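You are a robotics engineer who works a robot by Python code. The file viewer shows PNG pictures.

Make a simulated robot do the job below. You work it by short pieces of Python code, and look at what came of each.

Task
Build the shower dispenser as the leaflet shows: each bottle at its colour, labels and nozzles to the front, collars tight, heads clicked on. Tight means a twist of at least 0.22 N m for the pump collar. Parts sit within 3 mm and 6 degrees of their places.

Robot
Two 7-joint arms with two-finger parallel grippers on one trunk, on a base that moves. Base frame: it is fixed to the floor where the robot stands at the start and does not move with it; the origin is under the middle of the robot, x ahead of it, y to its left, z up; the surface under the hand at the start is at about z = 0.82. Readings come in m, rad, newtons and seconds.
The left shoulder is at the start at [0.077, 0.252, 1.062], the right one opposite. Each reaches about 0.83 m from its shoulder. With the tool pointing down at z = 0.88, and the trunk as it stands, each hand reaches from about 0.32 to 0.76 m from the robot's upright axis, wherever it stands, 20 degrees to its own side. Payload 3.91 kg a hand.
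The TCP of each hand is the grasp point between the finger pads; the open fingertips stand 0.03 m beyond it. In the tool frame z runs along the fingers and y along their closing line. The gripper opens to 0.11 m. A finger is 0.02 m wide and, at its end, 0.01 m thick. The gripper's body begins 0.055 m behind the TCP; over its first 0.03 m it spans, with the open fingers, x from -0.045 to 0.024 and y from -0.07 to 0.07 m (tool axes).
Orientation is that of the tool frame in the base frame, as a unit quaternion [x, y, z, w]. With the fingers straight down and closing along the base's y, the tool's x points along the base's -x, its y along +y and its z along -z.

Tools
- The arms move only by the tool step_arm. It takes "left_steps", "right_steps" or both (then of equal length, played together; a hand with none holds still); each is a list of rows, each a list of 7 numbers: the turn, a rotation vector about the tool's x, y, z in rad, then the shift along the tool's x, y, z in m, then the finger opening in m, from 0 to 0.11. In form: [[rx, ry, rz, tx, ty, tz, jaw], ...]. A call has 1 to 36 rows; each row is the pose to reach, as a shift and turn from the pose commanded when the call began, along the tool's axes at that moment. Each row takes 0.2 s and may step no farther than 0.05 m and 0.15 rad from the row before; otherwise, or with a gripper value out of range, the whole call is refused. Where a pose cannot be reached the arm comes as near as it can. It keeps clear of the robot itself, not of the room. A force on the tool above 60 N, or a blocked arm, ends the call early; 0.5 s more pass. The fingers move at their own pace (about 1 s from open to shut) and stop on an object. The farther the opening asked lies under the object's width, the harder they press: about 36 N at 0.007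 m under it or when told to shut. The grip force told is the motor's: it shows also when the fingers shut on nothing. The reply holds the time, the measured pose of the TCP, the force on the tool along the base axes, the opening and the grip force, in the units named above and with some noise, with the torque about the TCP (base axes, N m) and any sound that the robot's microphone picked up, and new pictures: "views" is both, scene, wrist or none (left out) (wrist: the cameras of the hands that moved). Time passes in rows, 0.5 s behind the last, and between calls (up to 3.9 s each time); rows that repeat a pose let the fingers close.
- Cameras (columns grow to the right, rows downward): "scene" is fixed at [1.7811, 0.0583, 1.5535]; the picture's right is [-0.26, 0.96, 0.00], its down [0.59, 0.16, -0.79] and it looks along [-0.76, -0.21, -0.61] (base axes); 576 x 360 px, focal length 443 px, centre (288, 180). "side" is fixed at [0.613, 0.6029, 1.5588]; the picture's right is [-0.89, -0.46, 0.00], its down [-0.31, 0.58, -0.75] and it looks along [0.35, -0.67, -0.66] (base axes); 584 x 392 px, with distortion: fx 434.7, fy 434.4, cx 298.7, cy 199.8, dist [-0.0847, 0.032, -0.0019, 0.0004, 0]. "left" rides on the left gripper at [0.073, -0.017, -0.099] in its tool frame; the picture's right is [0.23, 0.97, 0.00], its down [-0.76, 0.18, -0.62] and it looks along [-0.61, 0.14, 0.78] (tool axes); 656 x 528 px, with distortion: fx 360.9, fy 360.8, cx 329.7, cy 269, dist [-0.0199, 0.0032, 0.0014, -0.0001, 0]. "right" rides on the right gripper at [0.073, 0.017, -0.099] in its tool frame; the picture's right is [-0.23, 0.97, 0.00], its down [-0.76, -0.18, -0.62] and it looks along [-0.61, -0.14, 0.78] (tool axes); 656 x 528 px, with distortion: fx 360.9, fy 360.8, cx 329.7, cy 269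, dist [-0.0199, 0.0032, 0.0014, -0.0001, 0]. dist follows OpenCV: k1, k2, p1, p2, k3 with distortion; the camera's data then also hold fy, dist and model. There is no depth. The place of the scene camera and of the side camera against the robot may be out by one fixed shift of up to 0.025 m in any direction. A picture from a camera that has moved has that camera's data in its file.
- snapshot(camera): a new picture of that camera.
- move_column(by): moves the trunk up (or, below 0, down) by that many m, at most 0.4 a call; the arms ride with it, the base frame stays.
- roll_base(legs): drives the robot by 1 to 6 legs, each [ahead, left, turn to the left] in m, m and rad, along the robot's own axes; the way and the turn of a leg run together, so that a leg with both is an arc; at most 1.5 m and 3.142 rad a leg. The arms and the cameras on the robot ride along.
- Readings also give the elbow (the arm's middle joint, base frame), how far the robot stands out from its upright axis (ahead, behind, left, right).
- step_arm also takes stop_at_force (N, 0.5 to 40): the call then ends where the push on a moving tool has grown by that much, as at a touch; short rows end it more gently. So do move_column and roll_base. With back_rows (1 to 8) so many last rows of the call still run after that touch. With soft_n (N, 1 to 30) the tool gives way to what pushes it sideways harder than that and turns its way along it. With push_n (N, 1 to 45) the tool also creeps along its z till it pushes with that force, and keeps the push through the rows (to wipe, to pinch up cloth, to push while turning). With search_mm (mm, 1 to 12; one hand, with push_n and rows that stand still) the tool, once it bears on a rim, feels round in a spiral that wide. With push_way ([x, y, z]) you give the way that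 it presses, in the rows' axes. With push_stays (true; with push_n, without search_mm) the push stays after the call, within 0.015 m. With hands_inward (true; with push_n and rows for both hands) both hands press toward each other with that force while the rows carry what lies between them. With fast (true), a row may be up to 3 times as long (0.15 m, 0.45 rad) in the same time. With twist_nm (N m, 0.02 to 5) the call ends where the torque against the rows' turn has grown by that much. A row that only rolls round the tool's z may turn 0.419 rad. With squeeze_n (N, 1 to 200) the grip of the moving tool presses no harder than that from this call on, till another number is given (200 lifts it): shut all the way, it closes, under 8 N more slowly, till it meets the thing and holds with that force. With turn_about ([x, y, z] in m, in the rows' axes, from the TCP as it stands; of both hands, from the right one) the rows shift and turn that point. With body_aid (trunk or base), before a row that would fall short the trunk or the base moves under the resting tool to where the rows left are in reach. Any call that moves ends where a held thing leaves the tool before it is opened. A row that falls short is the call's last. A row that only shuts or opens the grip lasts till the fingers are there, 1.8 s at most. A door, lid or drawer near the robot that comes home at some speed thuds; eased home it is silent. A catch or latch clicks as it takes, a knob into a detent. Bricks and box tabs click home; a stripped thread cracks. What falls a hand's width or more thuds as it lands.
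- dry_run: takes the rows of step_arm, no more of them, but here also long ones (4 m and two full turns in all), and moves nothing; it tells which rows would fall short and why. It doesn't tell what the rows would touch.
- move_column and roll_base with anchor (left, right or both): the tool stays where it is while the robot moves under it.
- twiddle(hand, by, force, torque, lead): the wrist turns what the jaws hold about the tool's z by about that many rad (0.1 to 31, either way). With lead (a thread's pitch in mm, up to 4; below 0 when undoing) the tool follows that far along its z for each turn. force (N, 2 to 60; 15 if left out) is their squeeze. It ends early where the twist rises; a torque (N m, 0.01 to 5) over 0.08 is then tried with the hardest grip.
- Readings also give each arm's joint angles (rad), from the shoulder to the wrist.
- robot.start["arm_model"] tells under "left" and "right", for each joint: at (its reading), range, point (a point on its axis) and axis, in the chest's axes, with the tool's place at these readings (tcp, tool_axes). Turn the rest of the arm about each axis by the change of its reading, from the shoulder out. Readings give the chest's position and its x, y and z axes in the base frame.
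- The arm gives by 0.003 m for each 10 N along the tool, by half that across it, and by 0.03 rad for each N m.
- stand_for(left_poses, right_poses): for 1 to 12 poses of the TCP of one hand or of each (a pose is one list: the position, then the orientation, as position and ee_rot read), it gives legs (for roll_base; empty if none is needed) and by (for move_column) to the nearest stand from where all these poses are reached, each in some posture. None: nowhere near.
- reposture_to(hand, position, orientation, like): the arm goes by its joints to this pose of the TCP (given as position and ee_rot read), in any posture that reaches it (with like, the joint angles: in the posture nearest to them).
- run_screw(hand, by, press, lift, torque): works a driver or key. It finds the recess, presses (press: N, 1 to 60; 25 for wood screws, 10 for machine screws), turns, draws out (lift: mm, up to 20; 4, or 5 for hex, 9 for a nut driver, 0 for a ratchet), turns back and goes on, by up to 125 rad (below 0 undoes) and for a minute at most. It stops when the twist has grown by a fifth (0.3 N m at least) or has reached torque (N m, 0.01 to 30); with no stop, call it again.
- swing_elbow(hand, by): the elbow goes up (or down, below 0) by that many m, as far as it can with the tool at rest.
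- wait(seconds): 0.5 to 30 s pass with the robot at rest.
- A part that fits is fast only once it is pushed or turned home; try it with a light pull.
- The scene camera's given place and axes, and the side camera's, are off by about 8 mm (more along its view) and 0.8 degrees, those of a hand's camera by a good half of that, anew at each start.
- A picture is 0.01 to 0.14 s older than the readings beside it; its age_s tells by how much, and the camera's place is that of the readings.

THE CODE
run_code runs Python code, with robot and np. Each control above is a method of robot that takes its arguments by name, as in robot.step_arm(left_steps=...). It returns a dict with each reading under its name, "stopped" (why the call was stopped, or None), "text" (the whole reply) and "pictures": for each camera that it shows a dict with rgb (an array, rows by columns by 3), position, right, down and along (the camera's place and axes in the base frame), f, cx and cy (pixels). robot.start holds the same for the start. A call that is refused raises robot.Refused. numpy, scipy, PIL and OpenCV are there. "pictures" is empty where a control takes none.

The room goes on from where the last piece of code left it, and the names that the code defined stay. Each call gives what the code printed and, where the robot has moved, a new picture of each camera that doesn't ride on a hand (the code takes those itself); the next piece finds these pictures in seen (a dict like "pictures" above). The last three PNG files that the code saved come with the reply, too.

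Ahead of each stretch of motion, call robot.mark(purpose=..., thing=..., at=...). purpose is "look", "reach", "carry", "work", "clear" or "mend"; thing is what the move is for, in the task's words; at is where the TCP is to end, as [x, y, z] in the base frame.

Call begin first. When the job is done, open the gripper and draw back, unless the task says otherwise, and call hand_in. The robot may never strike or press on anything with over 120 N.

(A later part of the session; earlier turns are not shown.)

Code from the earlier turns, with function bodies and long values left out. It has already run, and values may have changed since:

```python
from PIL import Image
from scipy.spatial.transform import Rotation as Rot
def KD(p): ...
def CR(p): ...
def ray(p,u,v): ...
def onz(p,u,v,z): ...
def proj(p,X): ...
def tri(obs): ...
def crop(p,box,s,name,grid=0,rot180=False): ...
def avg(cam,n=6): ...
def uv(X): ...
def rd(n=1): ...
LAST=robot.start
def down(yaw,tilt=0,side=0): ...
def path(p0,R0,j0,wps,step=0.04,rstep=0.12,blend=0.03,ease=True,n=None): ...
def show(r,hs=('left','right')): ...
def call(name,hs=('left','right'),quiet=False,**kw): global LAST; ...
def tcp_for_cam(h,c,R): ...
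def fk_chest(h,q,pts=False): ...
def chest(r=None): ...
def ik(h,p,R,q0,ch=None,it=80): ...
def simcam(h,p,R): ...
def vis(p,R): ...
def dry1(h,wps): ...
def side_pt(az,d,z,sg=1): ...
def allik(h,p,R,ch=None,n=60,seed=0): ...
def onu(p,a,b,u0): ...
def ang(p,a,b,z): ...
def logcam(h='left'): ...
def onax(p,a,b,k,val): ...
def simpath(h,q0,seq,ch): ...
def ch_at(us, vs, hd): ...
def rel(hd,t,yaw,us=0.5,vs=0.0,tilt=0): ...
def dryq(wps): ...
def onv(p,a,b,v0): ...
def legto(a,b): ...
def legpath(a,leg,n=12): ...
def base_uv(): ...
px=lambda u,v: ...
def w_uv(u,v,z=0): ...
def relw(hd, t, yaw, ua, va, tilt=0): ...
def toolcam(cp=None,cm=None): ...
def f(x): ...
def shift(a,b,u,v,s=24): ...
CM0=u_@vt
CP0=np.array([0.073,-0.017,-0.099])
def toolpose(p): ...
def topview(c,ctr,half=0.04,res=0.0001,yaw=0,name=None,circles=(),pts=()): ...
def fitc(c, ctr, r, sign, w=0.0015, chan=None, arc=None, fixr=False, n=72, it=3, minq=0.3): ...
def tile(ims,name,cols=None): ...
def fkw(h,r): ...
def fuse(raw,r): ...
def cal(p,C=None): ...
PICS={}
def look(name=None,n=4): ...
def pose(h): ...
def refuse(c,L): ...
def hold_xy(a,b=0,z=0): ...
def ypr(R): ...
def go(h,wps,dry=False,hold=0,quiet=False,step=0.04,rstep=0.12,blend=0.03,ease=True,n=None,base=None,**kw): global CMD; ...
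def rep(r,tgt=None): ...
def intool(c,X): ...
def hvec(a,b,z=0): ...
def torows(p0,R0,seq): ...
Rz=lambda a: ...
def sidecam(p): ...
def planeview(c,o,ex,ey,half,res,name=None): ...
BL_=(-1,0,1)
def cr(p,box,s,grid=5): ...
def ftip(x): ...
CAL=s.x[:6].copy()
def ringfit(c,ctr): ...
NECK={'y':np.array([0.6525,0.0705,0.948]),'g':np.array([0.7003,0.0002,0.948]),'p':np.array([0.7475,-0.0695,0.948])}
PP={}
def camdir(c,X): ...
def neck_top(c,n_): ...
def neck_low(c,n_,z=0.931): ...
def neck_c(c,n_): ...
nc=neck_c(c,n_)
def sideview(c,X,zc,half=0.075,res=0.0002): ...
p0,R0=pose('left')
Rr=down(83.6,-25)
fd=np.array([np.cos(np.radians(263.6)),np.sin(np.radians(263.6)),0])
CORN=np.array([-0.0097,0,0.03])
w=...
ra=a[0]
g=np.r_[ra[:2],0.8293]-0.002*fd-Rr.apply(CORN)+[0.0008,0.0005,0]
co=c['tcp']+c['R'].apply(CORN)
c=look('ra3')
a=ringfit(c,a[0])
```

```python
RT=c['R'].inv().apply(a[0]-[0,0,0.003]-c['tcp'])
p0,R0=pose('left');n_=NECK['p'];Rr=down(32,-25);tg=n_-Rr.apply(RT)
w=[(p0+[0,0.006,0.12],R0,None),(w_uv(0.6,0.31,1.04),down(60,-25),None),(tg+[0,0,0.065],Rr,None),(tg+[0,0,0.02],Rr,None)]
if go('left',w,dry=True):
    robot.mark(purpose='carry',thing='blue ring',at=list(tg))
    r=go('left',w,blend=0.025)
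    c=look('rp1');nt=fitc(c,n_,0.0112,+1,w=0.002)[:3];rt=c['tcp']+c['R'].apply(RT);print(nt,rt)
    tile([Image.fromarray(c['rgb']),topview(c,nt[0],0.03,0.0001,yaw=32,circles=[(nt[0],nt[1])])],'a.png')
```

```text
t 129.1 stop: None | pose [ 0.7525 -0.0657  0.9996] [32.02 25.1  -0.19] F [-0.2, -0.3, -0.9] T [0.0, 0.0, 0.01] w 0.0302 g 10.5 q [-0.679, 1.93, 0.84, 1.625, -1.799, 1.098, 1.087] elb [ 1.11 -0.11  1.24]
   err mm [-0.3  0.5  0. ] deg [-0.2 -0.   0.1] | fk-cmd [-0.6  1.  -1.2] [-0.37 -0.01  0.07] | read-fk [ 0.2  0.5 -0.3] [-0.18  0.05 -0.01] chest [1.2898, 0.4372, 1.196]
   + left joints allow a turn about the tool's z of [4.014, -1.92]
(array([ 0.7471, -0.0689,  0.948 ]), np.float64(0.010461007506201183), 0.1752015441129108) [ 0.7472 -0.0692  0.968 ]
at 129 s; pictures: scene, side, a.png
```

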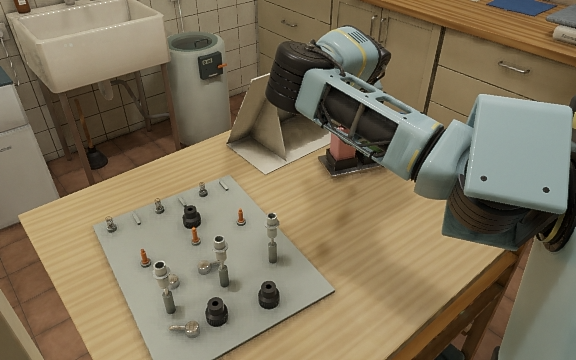

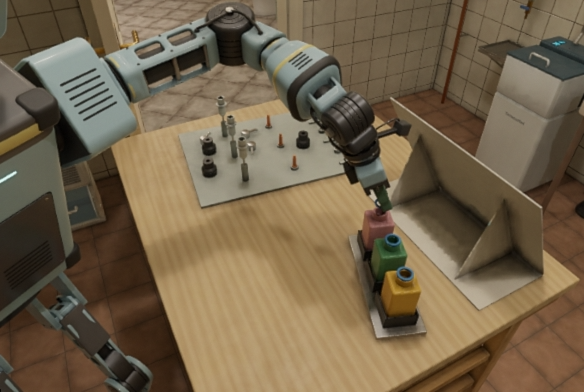

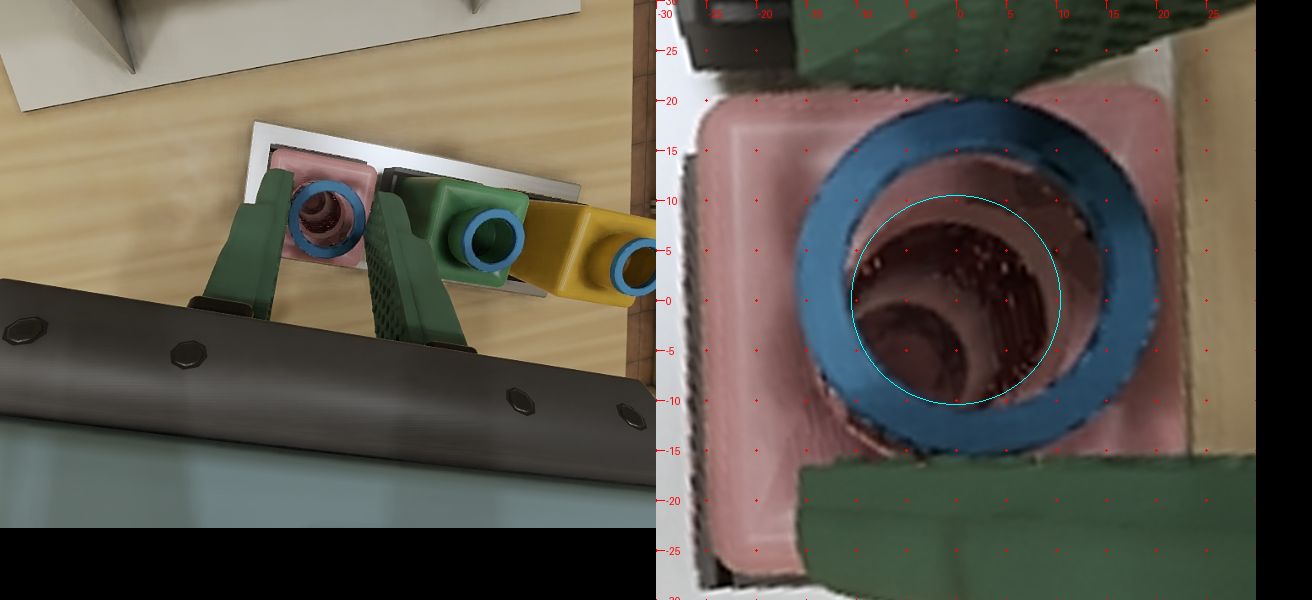

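```python
nl=neck_low(c,n_);nc=neck_c(c,n_);print(nl,nc)
im1=topview(c,[*nc[:2],0.928],0.032,0.0001,yaw=34)
tg=nc-Rr.apply(RT)
if np.linalg.norm((tg-c['tcp'])[:2])<0.002:
    r=go('left',[(tg+[0,0,0.008],Rr,None),(tg-[0,0,0.006],None,None)],step=0.003,blend=0.002,stop_at_force=2)
    c=look('rp2');CMD=None;rt=c['tcp']+c['R'].apply(RT);nc=neck_c(c,n_);print('ring-neck mm',(rt-nc)*1000,nc)
tile([im1,topview(c,[*rt[:2],0.928],0.032,0.0001,yaw=34),cr(c,(265,160,395,290),5,10)],'a.png')
```

```text
(array([ 0.7477, -0.0696,  0.931 ]), 0.0111, 0.055549999609371195) [ 0.7476 -0.0702  0.948 ]
t 131.6 stop: stopped in row 10 (left hand): the force on the tool changed by as much as was asked; the commanded pose now lies on the row's line, as far along as the tool got | pose [ 0.7543 -0.0676  0.9787] [32.21 24.89  0.32] F [-0.1, -0.2, 0.2] T [0.02, -0.02, -0.01] w 0.0302 g 10.0 q [-0.71, 1.93, 0.817, 1.621, -1.813, 1.045, 1.107] elb [ 1.11 -0.11  1.23]
   err mm [ 1.3 -0.8  5.1] deg [0.31 0.06 0.08] | fk-cmd [ 0.7 -0.2  4.3] [-0.16  0.08  0.3 ] | read-fk [-0.6  0.5 -1. ] [-0.02 -0.02 -0.29] chest [1.2898, 0.4371, 1.196]
   + left joints allow a turn about the tool's z of [4.014, -1.92]
   + stopped in row 10 (left hand) the force on the tool changed by as much as was asked; the commanded pose now lies on the row's line, as far along as the tool got
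ring-neck mm [ 0.5194 -0.3044 -0.8848] [ 0.7484 -0.0705  0.948 ]
at 132 s; pictures: scene, side, a.png
```

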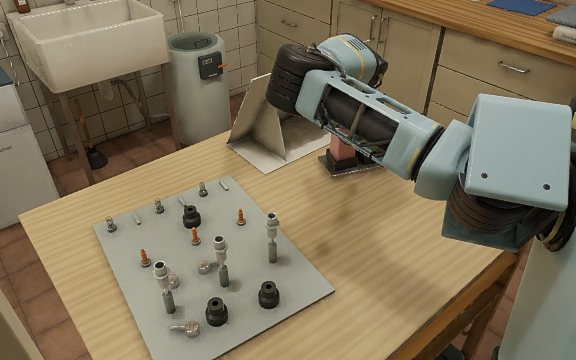

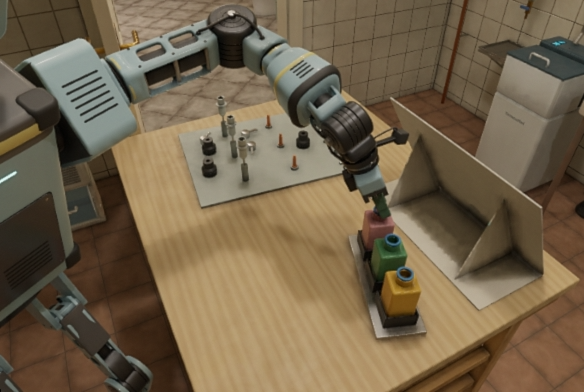

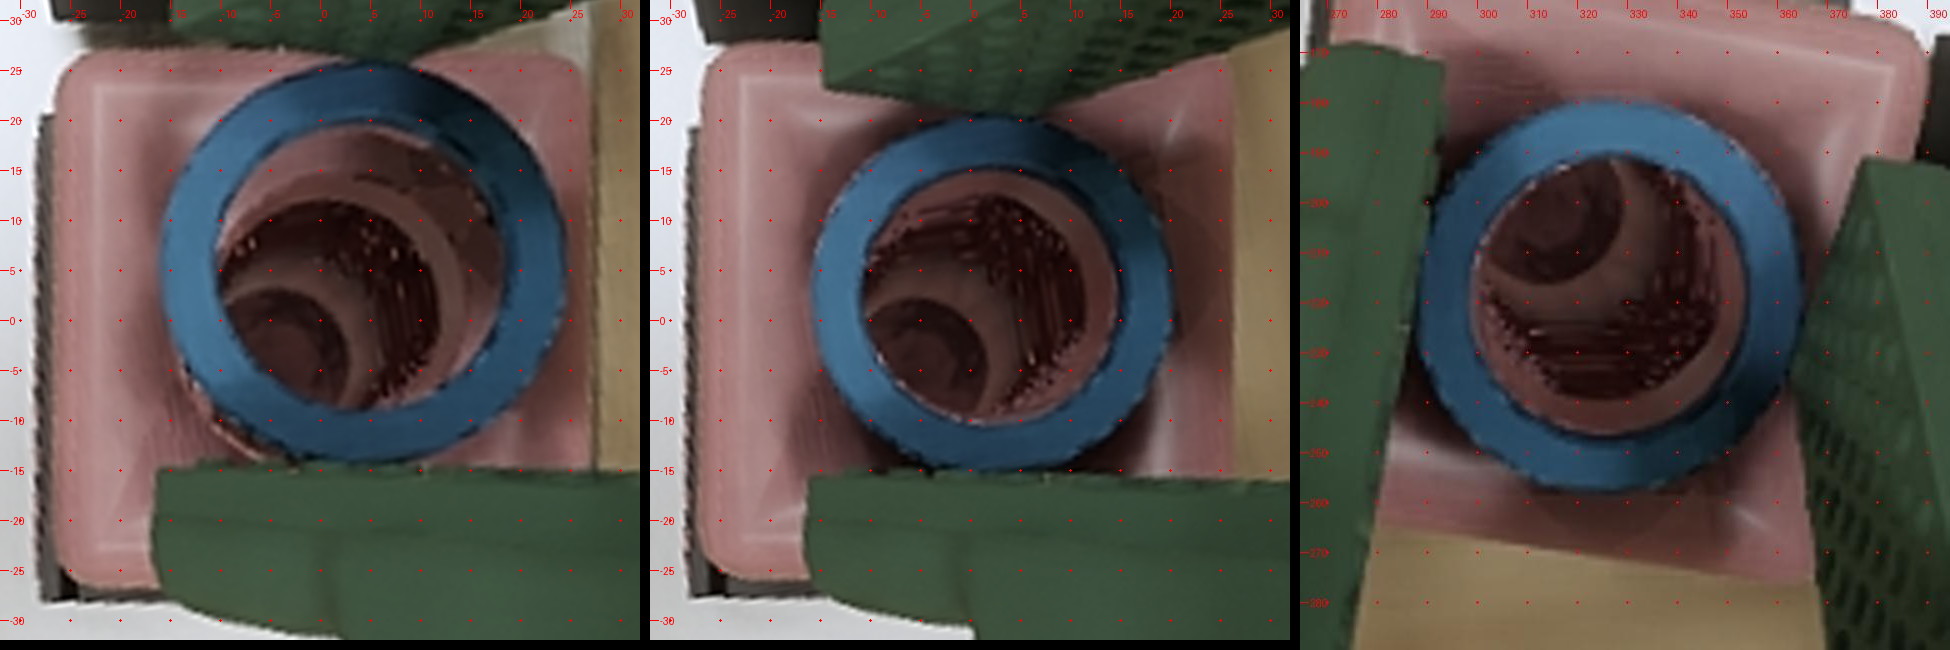

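```python
NECK['p']=np.array([0.7480,-0.0701,0.948])
p0,R0=pose('left')
robot.mark(purpose='clear',thing='blue ring',at=list(p0+[0,0,0.05]))
r=go('left',[(None,None,0.044)],quiet=True)
c=look('rp3');print(ringfit(c,[*nc[:2],0.951]),nc)
b=PP['body1'].copy();b[2]=0.958;Rr=down(65)
w=[(p0+[0,0,0.055],R0,None),([b[0],b[1],1.045],Rr,0.04),([b[0],b[1],1.0],Rr,None)]
def bodyfit(c,b):
    o=fitc(c,b,0.0081,+1,w=0.003)[:3];return o
if go('left',w,dry=True):
    robot.mark(purpose='reach',thing='pump body',at=[b[0],b[1],0.97])
    r=go('left',w,blend=0.025)
    c=look('b1a')
    for z in(0.956,0.958,0.96): print(bodyfit(c,[b[0],b[1],z]))
    b=bodyfit(c,b)[0]
    tile([Image.fromarray(c['rgb']),topview(c,b,0.025,0.0001,yaw=65,circles=[(b,0.0081),(b,0.0103)]),topview(c,[b[0],b[1],0.937],0.025,0.0001,yaw=65,circles=[(b,0.015),(b,0.0103)]),topview(c,[b[0],b[1],0.829],0.025,0.0001,yaw=65,circles=[(b,0.009)])],'a.png',2)
```

```text
(array([ 0.7486, -0.0712,  0.951 ]), np.float64(0.015462230308704595), np.float64(0.011068419015625502)) [ 0.7484 -0.0705  0.948 ]
t 135.8 stop: None | pose [ 1.1396 -0.1531  1.001 ] [64.84  0.15  0.12] F [0.4, 0.3, 0.0] T [0.01, -0.03, 0.01] w 0.0411 g 0.0 q [-0.881, 0.82, 1.47, 2.147, -1.684, 1.805, 1.014] elb [ 1.44 -0.09  1.12]
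   err mm [-1.4 -0.9  1. ] deg [-0.08  0.18 -0.16] | fk-cmd [-0.5 -1.1  1.8] [-0.09  0.18 -0.16] | read-fk [-2.1  0.9 -1.8] [ 0.07  0.07 -0.  ] chest [1.2911, 0.4369, 1.1986]
   + left joints allow a turn about the tool's z of [4.014, -1.92]
(array([ 1.1426, -0.1494,  0.956 ]), np.float64(0.009347388155812708), 0.2251327603295869)
(array([ 1.1422, -0.1502,  0.958 ]), np.float64(0.00927240338888945), 0.2821760624235614)
(array([ 1.142 , -0.1512,  0.96  ]), np.float64(0.009139038418844359), 0.27536640085221337)
at 136 s; pictures: scene, side, a.png
```

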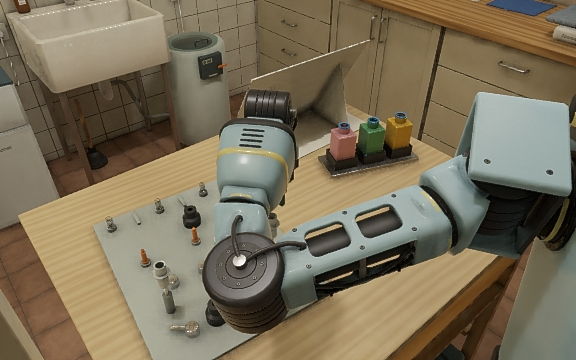

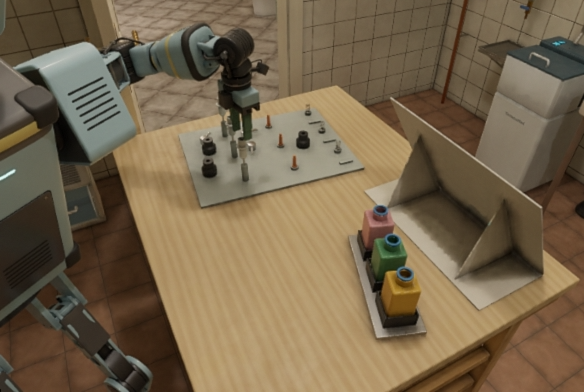

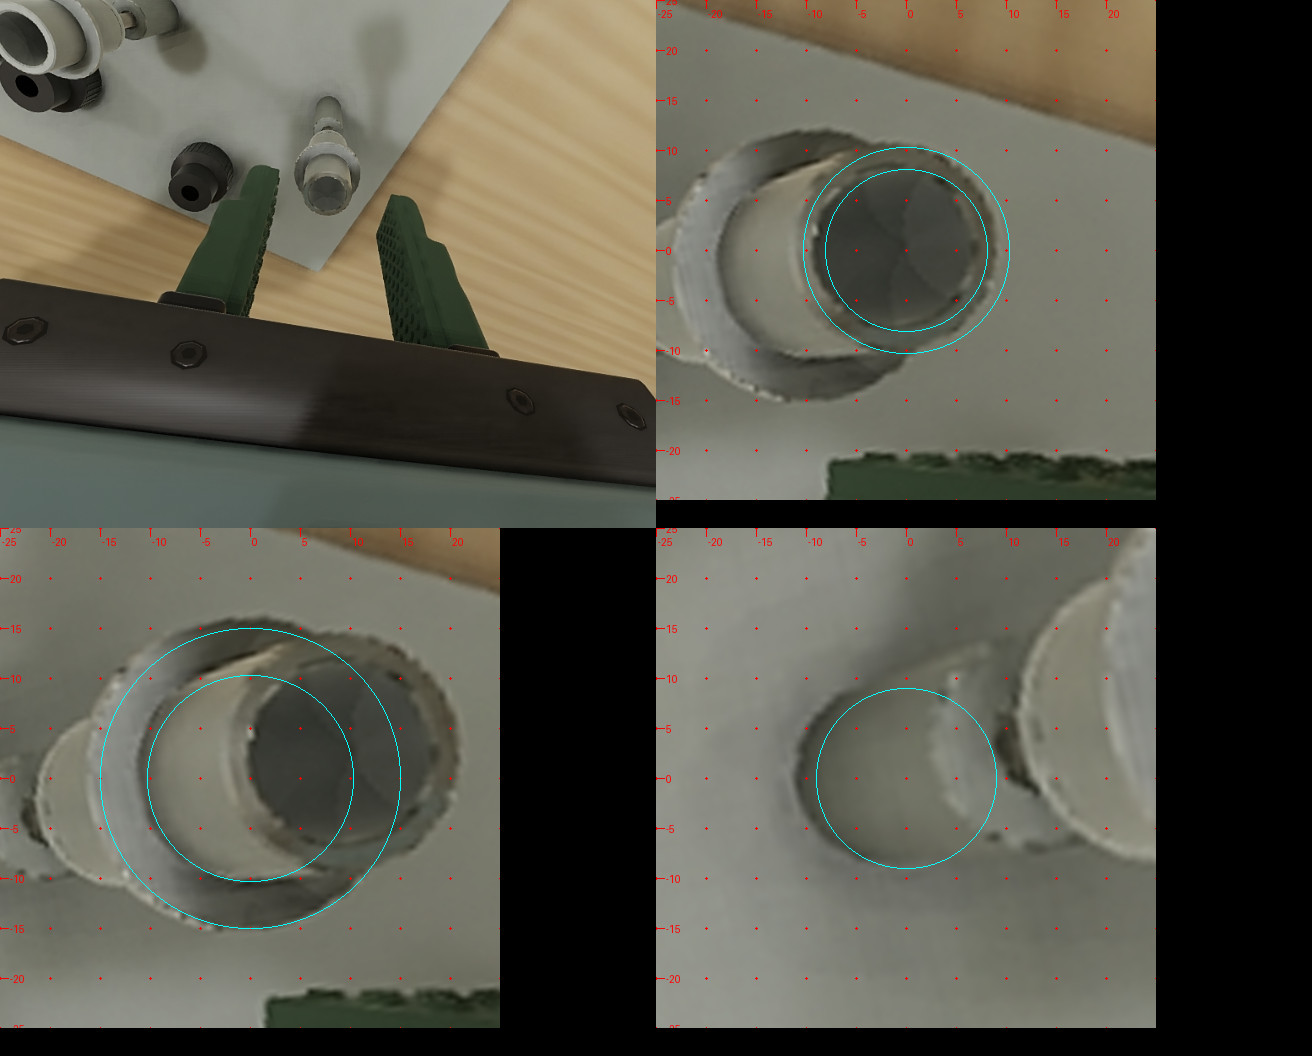

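```python
def vw(yaw,a,b): A=np.radians(yaw);return np.array([a*np.cos(A)-b*np.sin(A),a*np.sin(A)+b*np.cos(A),0])/1000
b=b+vw(65,-1.0,0.3)
r=go('left',[([b[0],b[1],0.9715],Rr,0.036)],step=0.015,quiet=True)
r=go('left',[(None,None,0.0)],squeeze_n=12)
c=look('b1b');t=c['tcp']
ims=[topview(c,[t[0],t[1],0.958],0.025,0.0001,yaw=65,circles=[(t,0.0081),(t,0.0103)]),topview(c,[t[0],t[1],0.937],0.025,0.0001,yaw=65,circles=[(t,0.015),(t,0.0103)])]
p0,R0=pose('left');n_=NECK['y'];Rr=down(34)
w=[(p0+[0,0,0.085],R0,None),(w_uv(0.45,0.46,1.10),down(50),None),([n_[0],n_[1],1.115],Rr,None),([n_[0],n_[1],1.04],Rr,None)]
w1=w[:3]
if 0.017<LAST['left_gripper_width']<0.023 and go('left',w,dry=True):
    robot.mark(purpose='carry',thing='pump body',at=[n_[0],n_[1],0.989])
    r=go('left',w1,blend=0.02)
    c=look('b1c');t=c['tcp']
    ims+=[cr(c,(260,60,400,260),3,10),topview(c,n_+[0,0,0.003],0.025,0.0001,yaw=34,circles=[(n_,0.0112)])]
tile(ims,'a.png')
```

```text
t 138.7 stop: None | pose [ 1.1424 -0.1514  0.9716] [65.24 -0.   -0.01] F [-0.1, 0.4, 0.1] T [0.01, -0.04, 0.01] w 0.0193 g 9.6 q [-0.874, 0.798, 1.375, 2.149, -1.74, 1.735, 1.011] elb [ 1.44 -0.08  1.12]
   err mm [0.4 0.1 0.9] deg [-0.13  0.4   0.44] | fk-cmd [-1.2 -1.1  1.6] [-0.07  0.2   0.01] | read-fk [0.3 0.4 0. ] [-0.01 -0.02  0.08] chest [1.2912, 0.437, 1.1986]
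   + left_mean force [0.03, -0.04, -0.07]
   + left joints allow a turn about the tool's z of [4.014, -1.92]
t 143.0 stop: None | pose [0.6567 0.0711 1.112 ] [33.8   0.11  0.12] F [0.0, 0.5, 0.2] T [0.01, -0.02, 0.02] w 0.0192 g 8.8 q [-1.035, 2.557, 1.599, 0.705, -1.571, 1.759, 0.771] elb [0.96 0.04 1.25]
   err mm [ 3.5  1.6 -3. ] deg [ 0.04  0.16 -0.2 ] | fk-cmd [ 2.5 -1.2 -0.2] [-0.04  0.39 -0.15] | read-fk [-0.2  1.8 -0.1] [ 0.03 -0.08  0.07] chest [1.2909, 0.4368, 1.1988]
   + left hand out of reach, approached as far as the arm can row 18 (row 18: joint 2 at its end (1 is at the shoulder); short by 0.004 m and 0.0 rad)
   + left joints allow a turn about the tool's z of [3.665, -2.094]
at 143 s; pictures: scene, side, a.png
```

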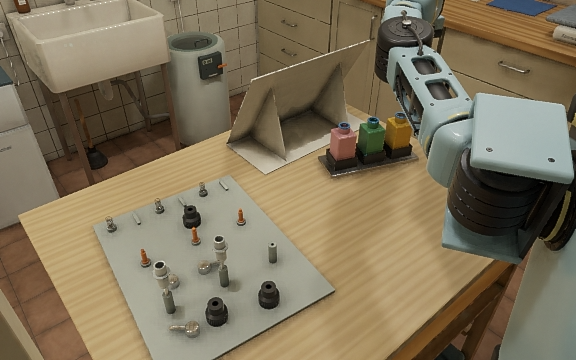

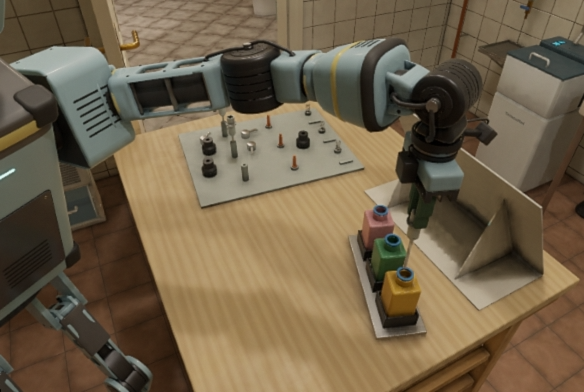

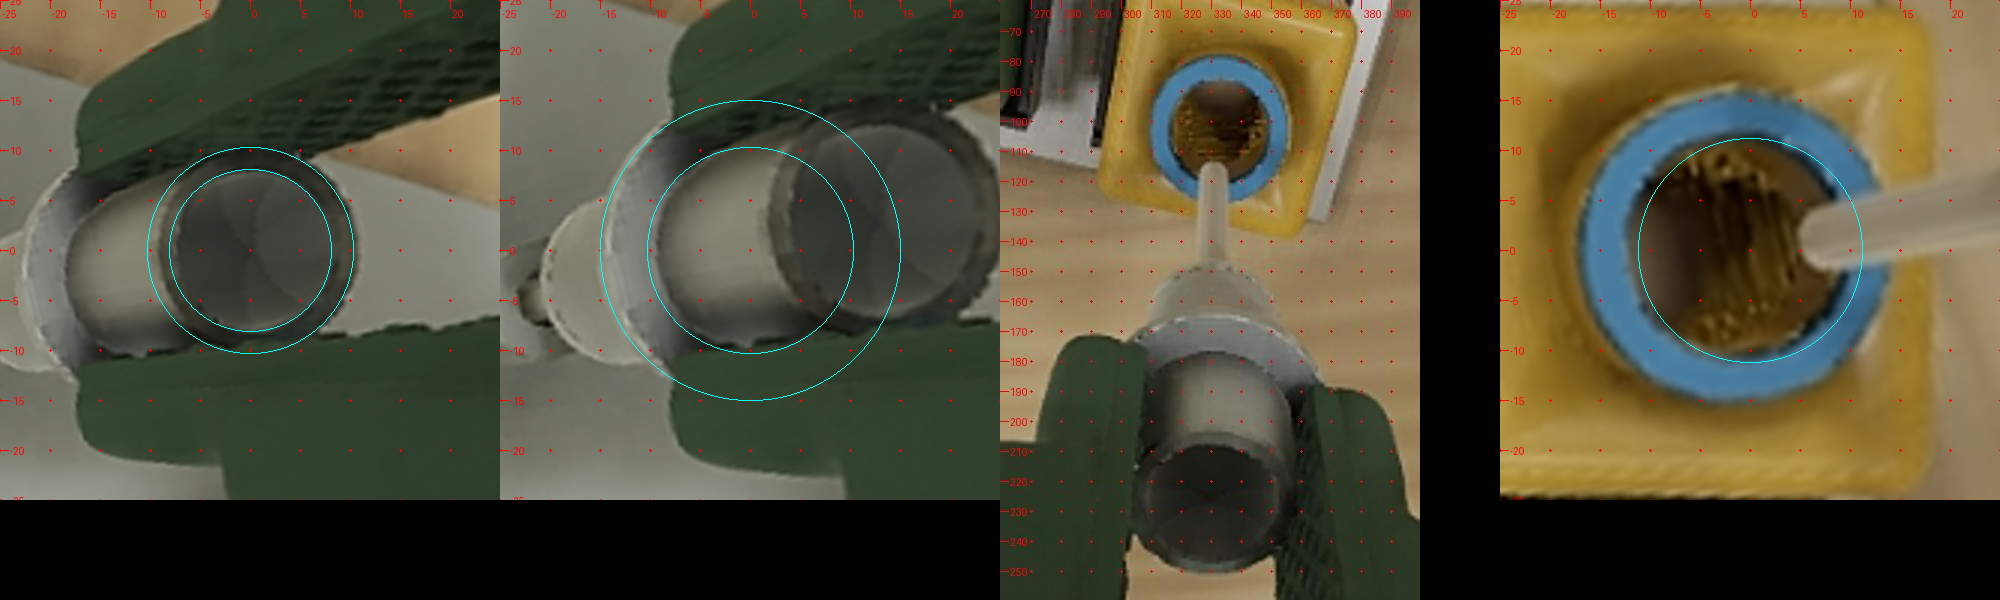

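```python
tc=toolcam(CP0+CAL[:3],CM0@Rot.from_rotvec(CAL[3:]).as_matrix())
print('tube tip',onz(tc,330.5,113.5,0.1426),'barrel edge',onz(tc,331,147.5,0.0646), onz(tc,331,147.5,0.0696))
rg=ringfit(c,n_+[0,0,0.003]);print(rg,rg[0]-t)
tg=np.r_[rg[0][:2],1.034]-[0.0015,0.0005,0]
r=go('left',[(tg+[0,0,0.05],Rr,None),(tg,Rr,None)],step=0.015,blend=0.005)
c=look('b1d');t=c['tcp']
def ringnear(c,n_,z=0.951,half=65):
    A=camdir(c,n_);a=fitc(c,[n_[0],n_[1],z],0.0113,+1,chan=BL_,w=0.003,arc=(A+180-half,A+180+half),fixr=True);b=fitc(c,a[0],0.0156,-1,chan=BL_,w=0.0015,arc=(A+180-half,A+180+half),fixr=True);return a[0],b[0]
rn=ringnear(c,rg[0]);print(rn,t)
tile([cr(c,(260,90,400,260),4,10),topview(c,rn[0],0.025,0.0001,yaw=34,circles=[(rn[0],0.0113)]),topview(c,[t[0],t[1],t[2]-0.0646],0.025,0.0001,yaw=34,circles=[(t,0.0102)])],'a.png')
```

```text
tube tip [ 0.0033 -0.0005  0.1426] barrel edge [ 0.0097 -0.0019  0.0646] [ 0.0079 -0.0015  0.0696]
(array([0.6519, 0.0689, 0.951 ]), np.float64(0.01554167277640912), np.float64(0.011016461186850054)) [-0.0049 -0.0022 -0.161 ]
t 145.0 stop: None | pose [0.6503 0.0676 1.0345] [34.32 -0.1   0.  ] F [-0.4, 1.1, 0.0] T [-0.03, -0.01, 0.03] w 0.0192 g 9.8 q [-1.077, 2.543, 1.377, 0.731, -1.408, 1.569, 0.78] elb [0.96 0.04 1.22]
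   err mm [-0.1 -0.8  0.5] deg [ 0.06 -0.08  0.32] | fk-cmd [ 2.5 -1.   0.8] [0.07 0.29 0.19] | read-fk [-0.4 -1.2 -1.3] [-0.09 -0.08  0.03] chest [1.2903, 0.4373, 1.197]
   + left joints allow a turn about the tool's z of [3.665, -2.094]
(array([0.6524, 0.0687, 0.951 ]), array([0.6519, 0.0682, 0.951 ])) [0.6503 0.0676 1.0345]
at 145 s; pictures: scene, side, a.png
```

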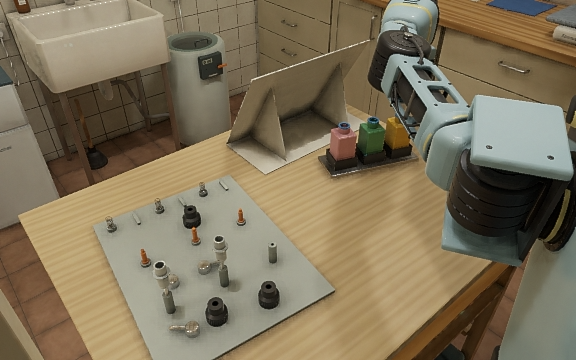

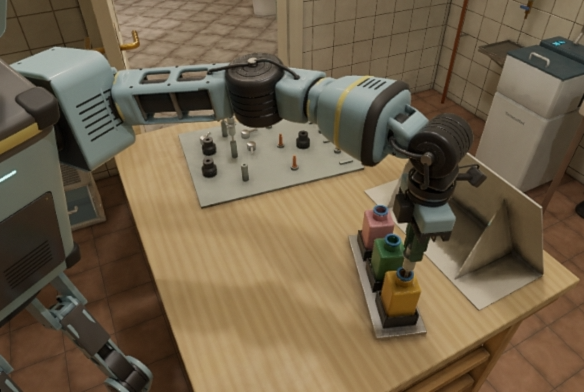

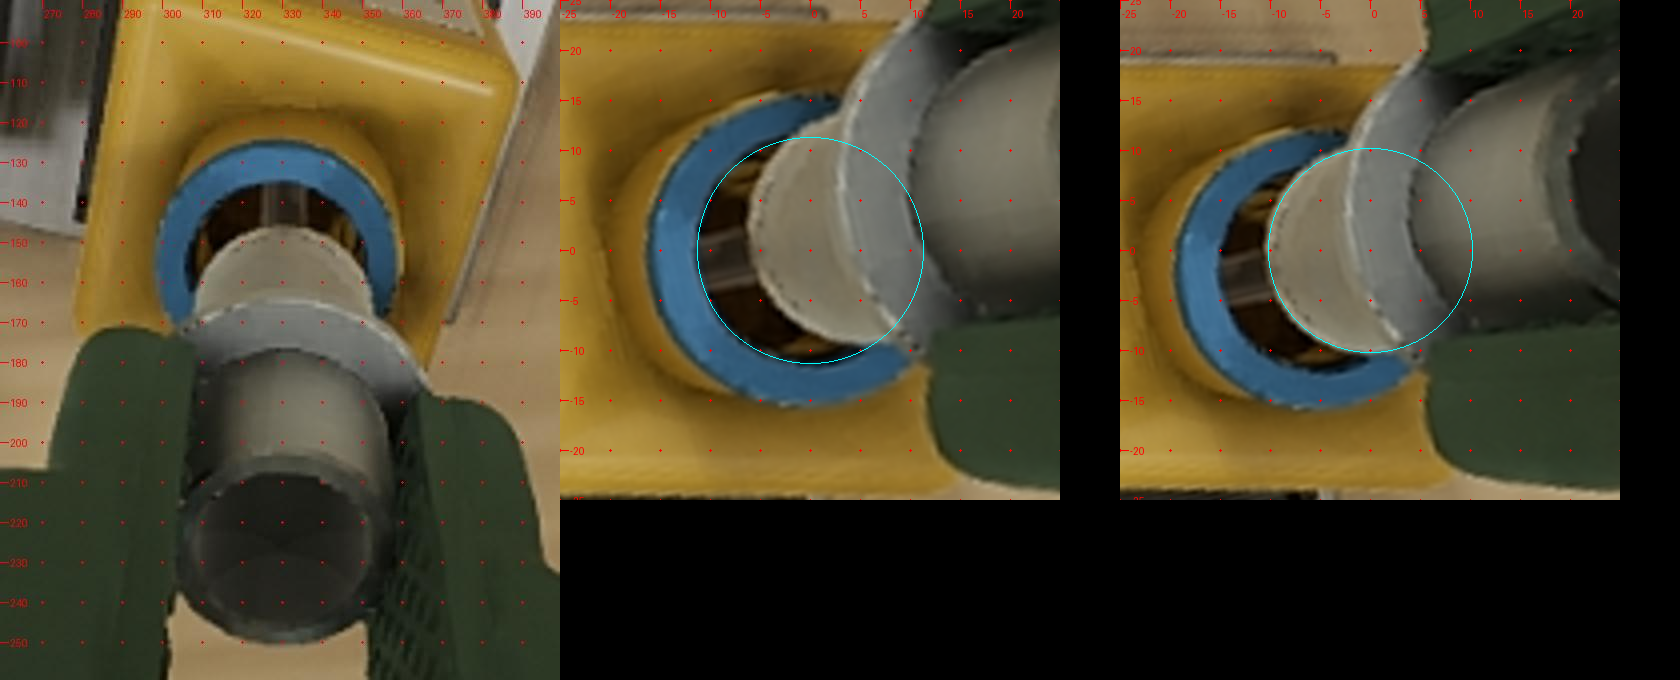

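```python
tg=np.r_[((rn[0]+rn[1])/2)[:2],0.9886]
r=go('left',[(tg+[0,0,0.036],Rr,None),(tg-[0,0,0.006],None,None)],step=0.004,blend=0.002,stop_at_force=3,soft_n=1.5)
c=look('b1e');CMD=None;t=c['tcp']
tile([cr(c,(260,110,400,260),4,10),topview(c,[t[0],t[1],0.951],0.025,0.0001,yaw=34,circles=[(t,0.0156)])],'a.png')
```

```text
t 148.5 stop: stopped in row 15 (left hand): the force on the tool changed by as much as was asked; the commanded pose now lies on the row's line, as far along as the tool got | pose [0.6524 0.0687 0.9861] [33.74 -0.12 -0.12] F [0.5, 0.7, 0.5] T [0.04, -0.02, 0.01] w 0.0192 g 9.2 q [-1.143, 2.531, 1.34, 0.763, -1.395, 1.477, 0.787] elb [0.96 0.04 1.2 ]
   err mm [0.3 0.3 3.5] deg [-0.04 -0.16 -0.26] | fk-cmd [ 2.8 -1.5  3.4] [-0.08  0.05 -0.01] | read-fk [-0.2  0.   0.1] [ 0.02  0.05 -0.07] chest [1.2903, 0.4373, 1.1969]
   + left joints allow a turn about the tool's z of [3.665, -2.094]
   + stopped in row 15 (left hand) the force on the tool changed by as much as was asked; the commanded pose now lies on the row's line, as far along as the tool got
at 149 s; pictures: scene, side, a.png
```

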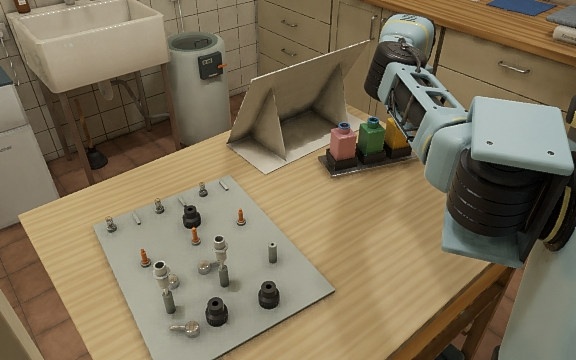

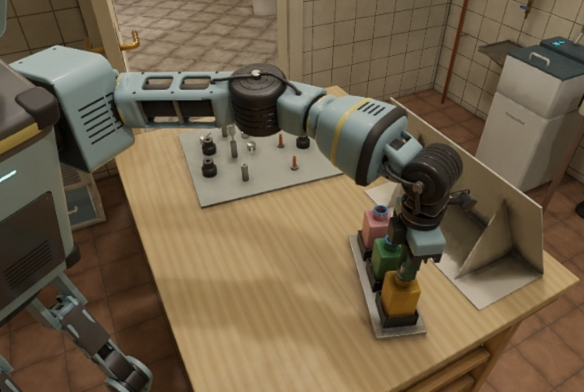

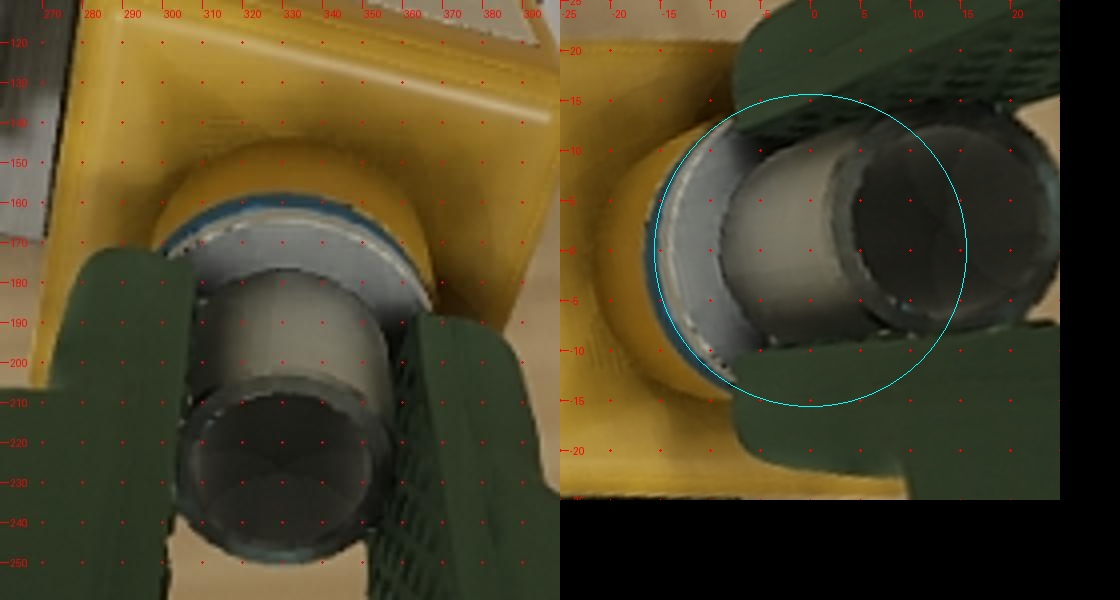

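```python
def release(thing,jaw,up=0.05):
    p0,R0=pose('left');robot.mark(purpose='clear',thing=thing,at=list(p0+[0,0,up]));go('left',[(None,None,jaw)],quiet=True);return p0,R0
def bodyviews(c,b,yaw,ztop=0.958):
    return [topview(c,[b[0],b[1],ztop],0.02,0.0001,yaw=yaw,circles=[(b,0.0081),(b,0.0103)]),topview(c,[b[0],b[1],ztop-0.021],0.02,0.0001,yaw=yaw,circles=[(b,0.015),(b,0.0103)])]
NECK['y']=np.array([0.6523,0.0686,0.948])
p0,R0=release('pump body',0.036)
c=look('b1f');im0=cr(c,(260,130,400,260),3,10)
b=PP['body2'].copy();b[2]=0.958;Rr=down(75)
w=[(p0+[0,0,0.06],R0,None),([b[0],b[1],1.045],Rr,0.04),([b[0],b[1],1.0],Rr,None)]
if go('left',w,dry=True):
    robot.mark(purpose='reach',thing='pump body',at=[b[0],b[1],0.971])
    r=go('left',w,blend=0.025)
    c=look('b2a')
    tile([im0]+bodyviews(c,b,75)+[topview(c,[b[0],b[1],0.829],0.02,0.0001,yaw=75,circles=[(b,0.009)])],'a.png')
```

```text
t 154.2 stop: None | pose [ 1.2268 -0.2292  0.9966] [75.04 -0.1   0.23] F [0.0, 0.6, -0.5] T [0.02, -0.02, 0.02] w 0.0422 g 0.1 q [-0.848, 0.67, 1.555, 1.916, -1.768, 1.859, 0.787] elb [ 1.47 -0.06  1.1 ]
   err mm [-1.  -0.5 -3.4] deg [0.15 0.19 0.04] | fk-cmd [-1.2 -1.5 -2.2] [ 0.13  0.13 -0.  ] | read-fk [-0.4  1.4 -1.9] [0.08 0.17 0.03] chest [1.29, 0.4366, 1.1987]
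   + left joints allow a turn about the tool's z of [3.665, -2.269]
at 154 s; pictures: scene, side, a.png
```

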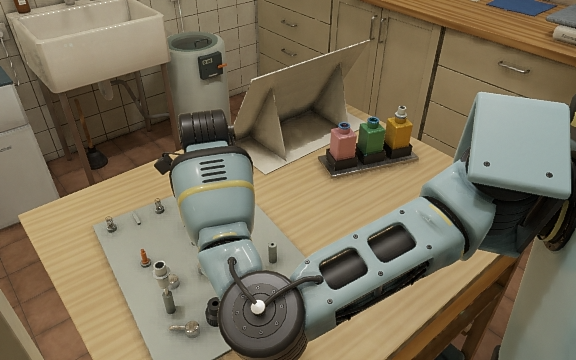

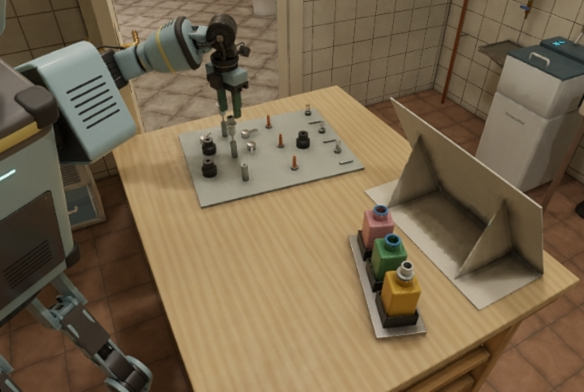

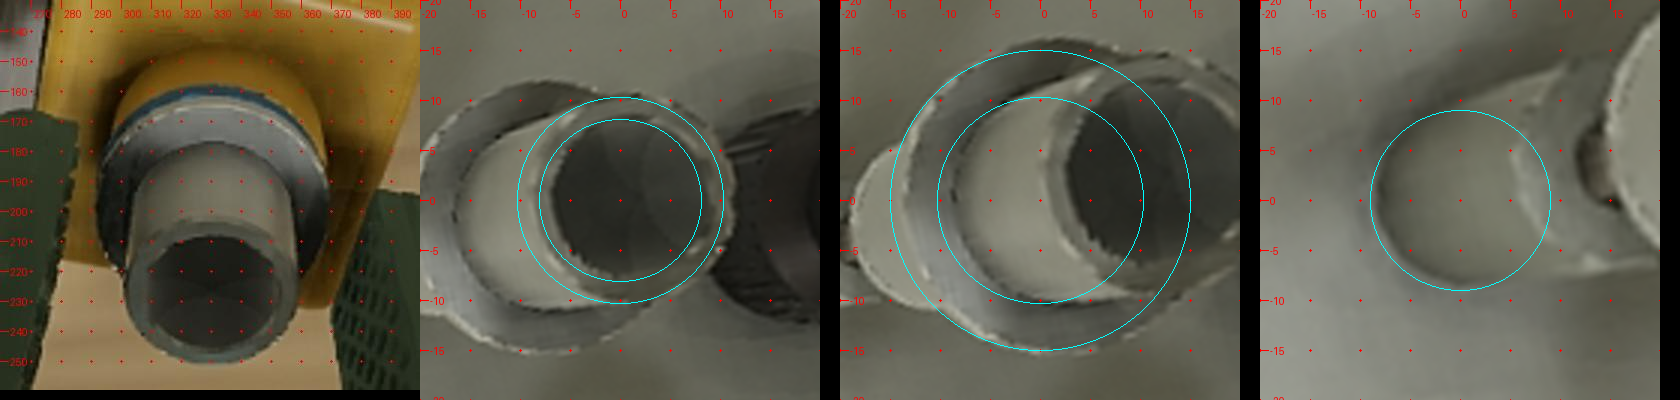

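```python
def body_pick_carry(b,Rr,n_,name):
    r=go('left',[([b[0],b[1],0.9712],Rr,0.036)],step=0.015,quiet=True)
    r=go('left',[(None,None,0.0)],squeeze_n=12)
    c=look(name+'b');t=c['tcp'];ims=bodyviews(c,t,ypr(Rr)[0])
    p0,R0=pose('left');R2=down(34)
    w=[(p0+[0,0,0.09],R0,None),(w_uv(0.5,0.43,1.105),down(50),None),([n_[0],n_[1],1.112],R2,None)]
    if 0.017<LAST['left_gripper_width']<0.023 and go('left',w,dry=True):
        robot.mark(purpose='carry',thing='pump body',at=[n_[0],n_[1],0.986])
        r=go('left',w,blend=0.02)
        c=look(name+'c');rg=ringfit(c,n_+[0,0,0.003]);print('ring',rg,rg[0]-c['tcp'])
        ims+=[cr(c,(280,70,380,170),4,10),topview(c,rg[0],0.02,0.0001,yaw=34,circles=[(rg[0],0.0112)])]
    tile(ims,'a.png');return c,rg
b=b+vw(75,1.0,0.3)
c,rg=body_pick_carry(b,Rr,NECK['g'],'b2')
```

```text
t 157.1 stop: None | pose [ 1.2275 -0.2265  0.9729] [75.01  0.18  0.  ] F [0.6, -0.4, 0.0] T [0.0, 0.03, 0.0] w 0.0193 g 9.9 q [-0.831, 0.644, 1.485, 1.929, -1.808, 1.806, 0.784] elb [ 1.48 -0.05  1.1 ]
   err mm [-0.2  0.6 -0.2] deg [-0.32 -0.08  0.07] | fk-cmd [-1.7  0.3 -1.4] [0.01 0.21 0.  ] | read-fk [ 0.5  0.1 -0.3] [-0.01  0.    0.06] chest [1.29, 0.4366, 1.1987]
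   + left_mean force [0.09, 0.05, 0.09]
   + left joints allow a turn about the tool's z of [3.665, -2.269]
t 161.4 stop: None | pose [0.6986 0.0008 1.1104] [33.81 -0.11  0.07] F [-1.0, -0.8, 0.0] T [0.0, 0.0, 0.0] w 0.019 g 10.3 q [-0.84, 2.337, 1.222, 0.937, -1.319, 1.653, 0.749] elb [ 1.01 -0.02  1.27]
   err mm [-0.2  0.3 -1.6] deg [ 0.12 -0.05 -0.18] | fk-cmd [-1.   0.6 -1.4] [ 0.17  0.2  -0.14] | read-fk [0.1 0.1 1. ] [-0.15 -0.06 -0.01] chest [1.2894, 0.4368, 1.1954]
   + left joints allow a turn about the tool's z of [3.665, -2.269]
ring (array([ 0.6982, -0.0016,  0.951 ]), np.float64(0.015525142690067812), np.float64(0.011096762340797083)) [-0.0004 -0.0024 -0.1594]
at 161 s; pictures: scene, side, a.png
```

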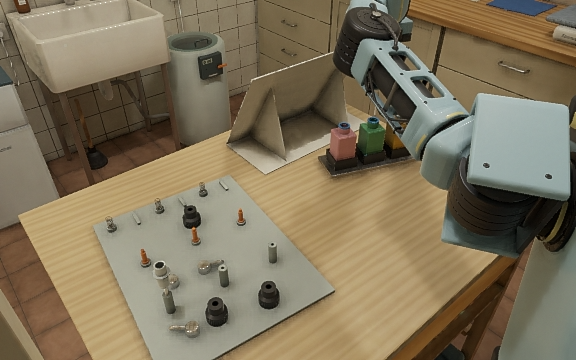

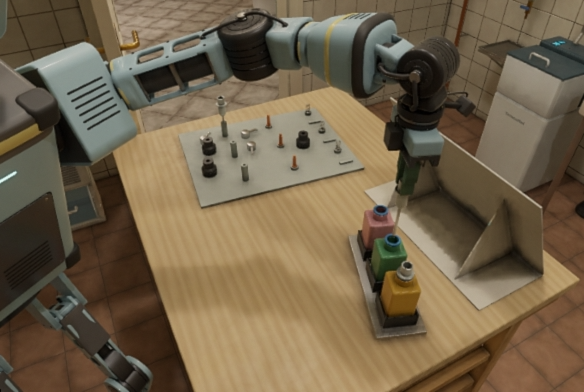

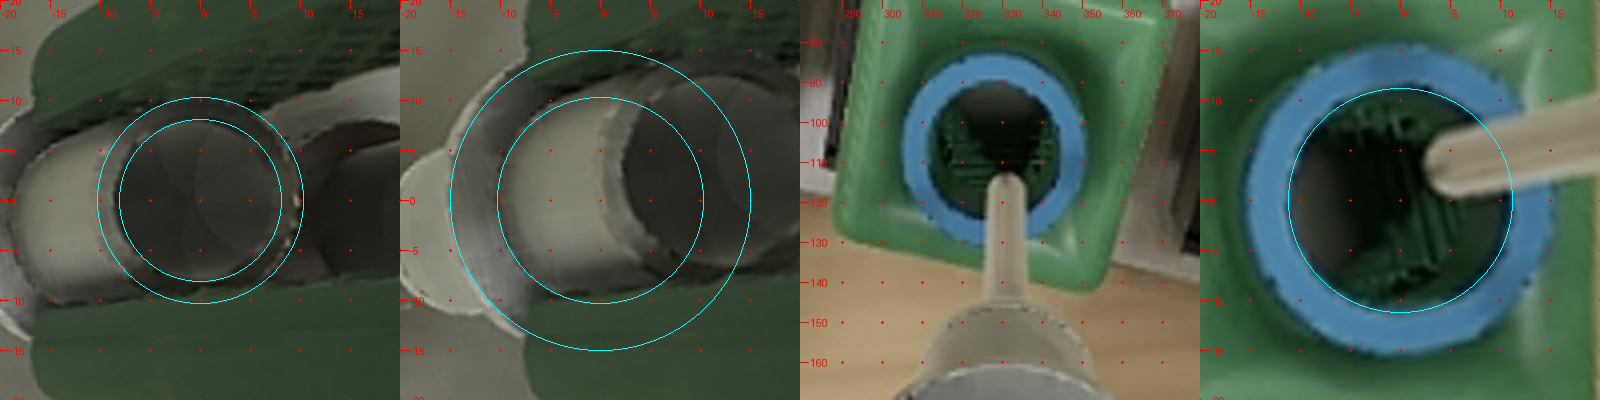

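```python
def body_seat(c,rg,name,off):
    global CMD
    R2=down(34);tg=np.r_[rg[0][:2],1.034]-R2.apply(off)
    r=go('left',[(tg+[0,0,0.055],R2,None),(tg,R2,None)],step=0.018,blend=0.005)
    c=look(name+'d');t=c['tcp'];rn=ringnear(c,rg[0]);m=(rn[0]+rn[1])/2;print(rn,'shift',(m-t-R2.apply(off))[:2]*1000)
    ims=[topview(c,m,0.02,0.0001,yaw=34,circles=[(m,0.0113)]),topview(c,[t[0],t[1],t[2]-0.0655],0.02,0.0001,yaw=34,circles=[(t,0.0102)])]
    tg=np.r_[m[:2],0.9865]-R2.apply(off)
    if np.linalg.norm((tg-t)[:2])<0.004:
        r=go('left',[(tg+[0,0,0.038],R2,None),(tg-[0,0,0.006],None,None)],step=0.004,blend=0.002,stop_at_force=3,soft_n=1.5)
        c=look(name+'e');CMD=None;ims.append(cr(c,(270,130,400,260),3,10))
    tile(ims,'a.png');return c,m
c,m=body_seat(c,rg,'b2',[0.0007,0,0])
```

```text
t 163.1 stop: None | pose [ 0.7002 -0.0012  1.0342] [33.86  0.01  0.07] F [0.7, 0.1, -0.5] T [-0.01, 0.03, 0.06] w 0.019 g 10.0 q [-0.932, 2.297, 1.15, 1.018, -1.304, 1.485, 0.775] elb [ 1.01 -0.03  1.24]
   err mm [1.4 0.1 0.2] deg [ 0.05  0.05 -0.14] | fk-cmd [ 1.   0.3 -1.3] [ 0.15  0.27 -0.26] | read-fk [-1.9  1.4  0.7] [-0.05 -0.07 -0.08] chest [1.2909, 0.4372, 1.1957]
   + left joints allow a turn about the tool's z of [3.665, -2.269]
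(array([ 0.6989, -0.0012,  0.951 ]), array([ 0.6987, -0.0015,  0.951 ])) shift [-0.7736  0.1929]
t 166.3 stop: stopped in row 14 (left hand): the force on the tool changed by as much as was asked; the commanded pose now lies on the row's line, as far along as the tool got | pose [ 0.6999 -0.0012  0.9875] [34.4   0.03  0.04] F [-0.4, 0.0, 0.1] T [0.01, -0.02, 0.01] w 0.019 g 10.2 q [-1.002, 2.302, 1.115, 1.021, -1.293, 1.386, 0.784] elb [ 1.   -0.03  1.22]
   err mm [ 0.5 -0.2  7. ] deg [0.02 0.05 0.4 ] | fk-cmd [0.6 1.  4.9] [0.18 0.3  0.08] | read-fk [-0.9 -0.2  1.7] [-0.02 -0.06 -0.05] chest [1.2908, 0.4372, 1.1956]
   + left joints allow a turn about the tool's z of [3.665, -2.269]
   + stopped in row 14 (left hand) the force on the tool changed by as much as was asked; the commanded pose now lies on the row's line, as far along as the tool got
at 166 s; pictures: scene, side, a.png
```

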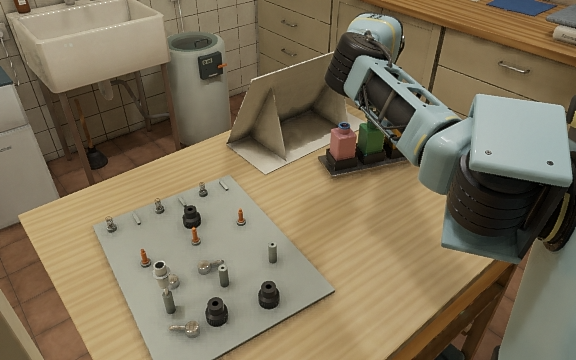

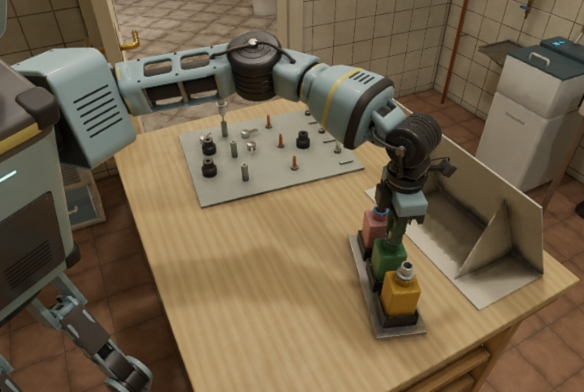

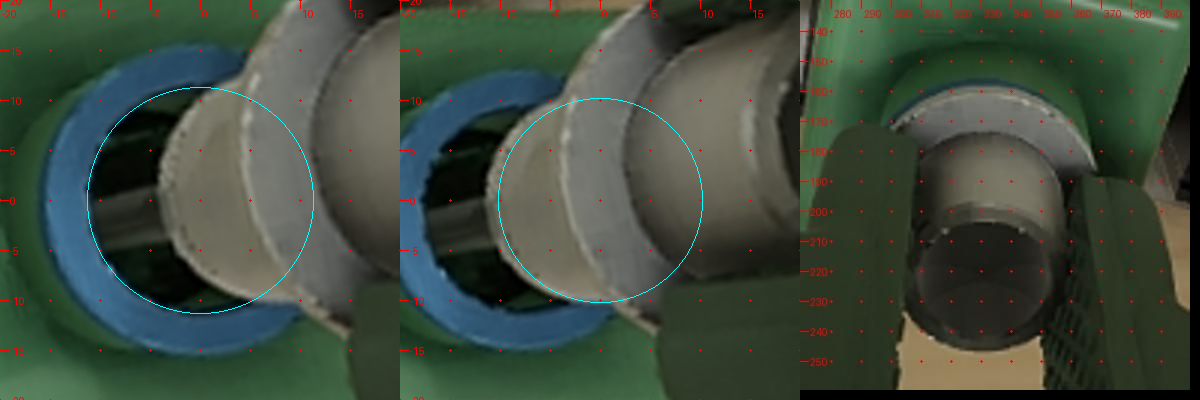

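```python
NECK['g']=np.array([0.6992,-0.0008,0.948])
p0,R0=release('pump body',0.036)
c=look('b2f');im0=cr(c,(260,130,400,260),3,10)
b=np.array([1.3147,-0.3035,0.958]);Rr=down(85)
w=[(p0+[0,0,0.06],R0,None),([b[0],b[1],1.045],Rr,0.04),([b[0],b[1],1.0],Rr,None)]
if go('left',w,dry=True):
    robot.mark(purpose='reach',thing='pump body',at=[b[0],b[1],0.971])
    r=go('left',w,blend=0.025)
    c=look('b3a')
    tile([im0]+bodyviews(c,b,85)+[topview(c,[b[0],b[1],0.829],0.02,0.0001,yaw=85,circles=[(b,0.009)])],'a.png')
```

```text
t 172.1 stop: None | pose [ 1.313  -0.3041  1.0001] [84.95 -0.03  0.13] F [0.0, 0.3, -0.4] T [0.01, 0.0, -0.04] w 0.042 g 0.0 q [-0.899, 0.654, 1.646, 1.576, -1.819, 1.829, 0.59] elb [ 1.48 -0.05  1.12]
   err mm [-1.7 -0.6  0.1] deg [ 0.05  0.13 -0.05] | fk-cmd [-1.4 -0.8  0.4] [0.02 0.17 0.05] | read-fk [-0.4  0.3 -0.4] [-0.   -0.   -0.12] chest [1.2903, 0.4369, 1.1983]
   + left joints allow a turn about the tool's z of [3.491, -2.443]
at 172 s; pictures: scene, side, a.png
```

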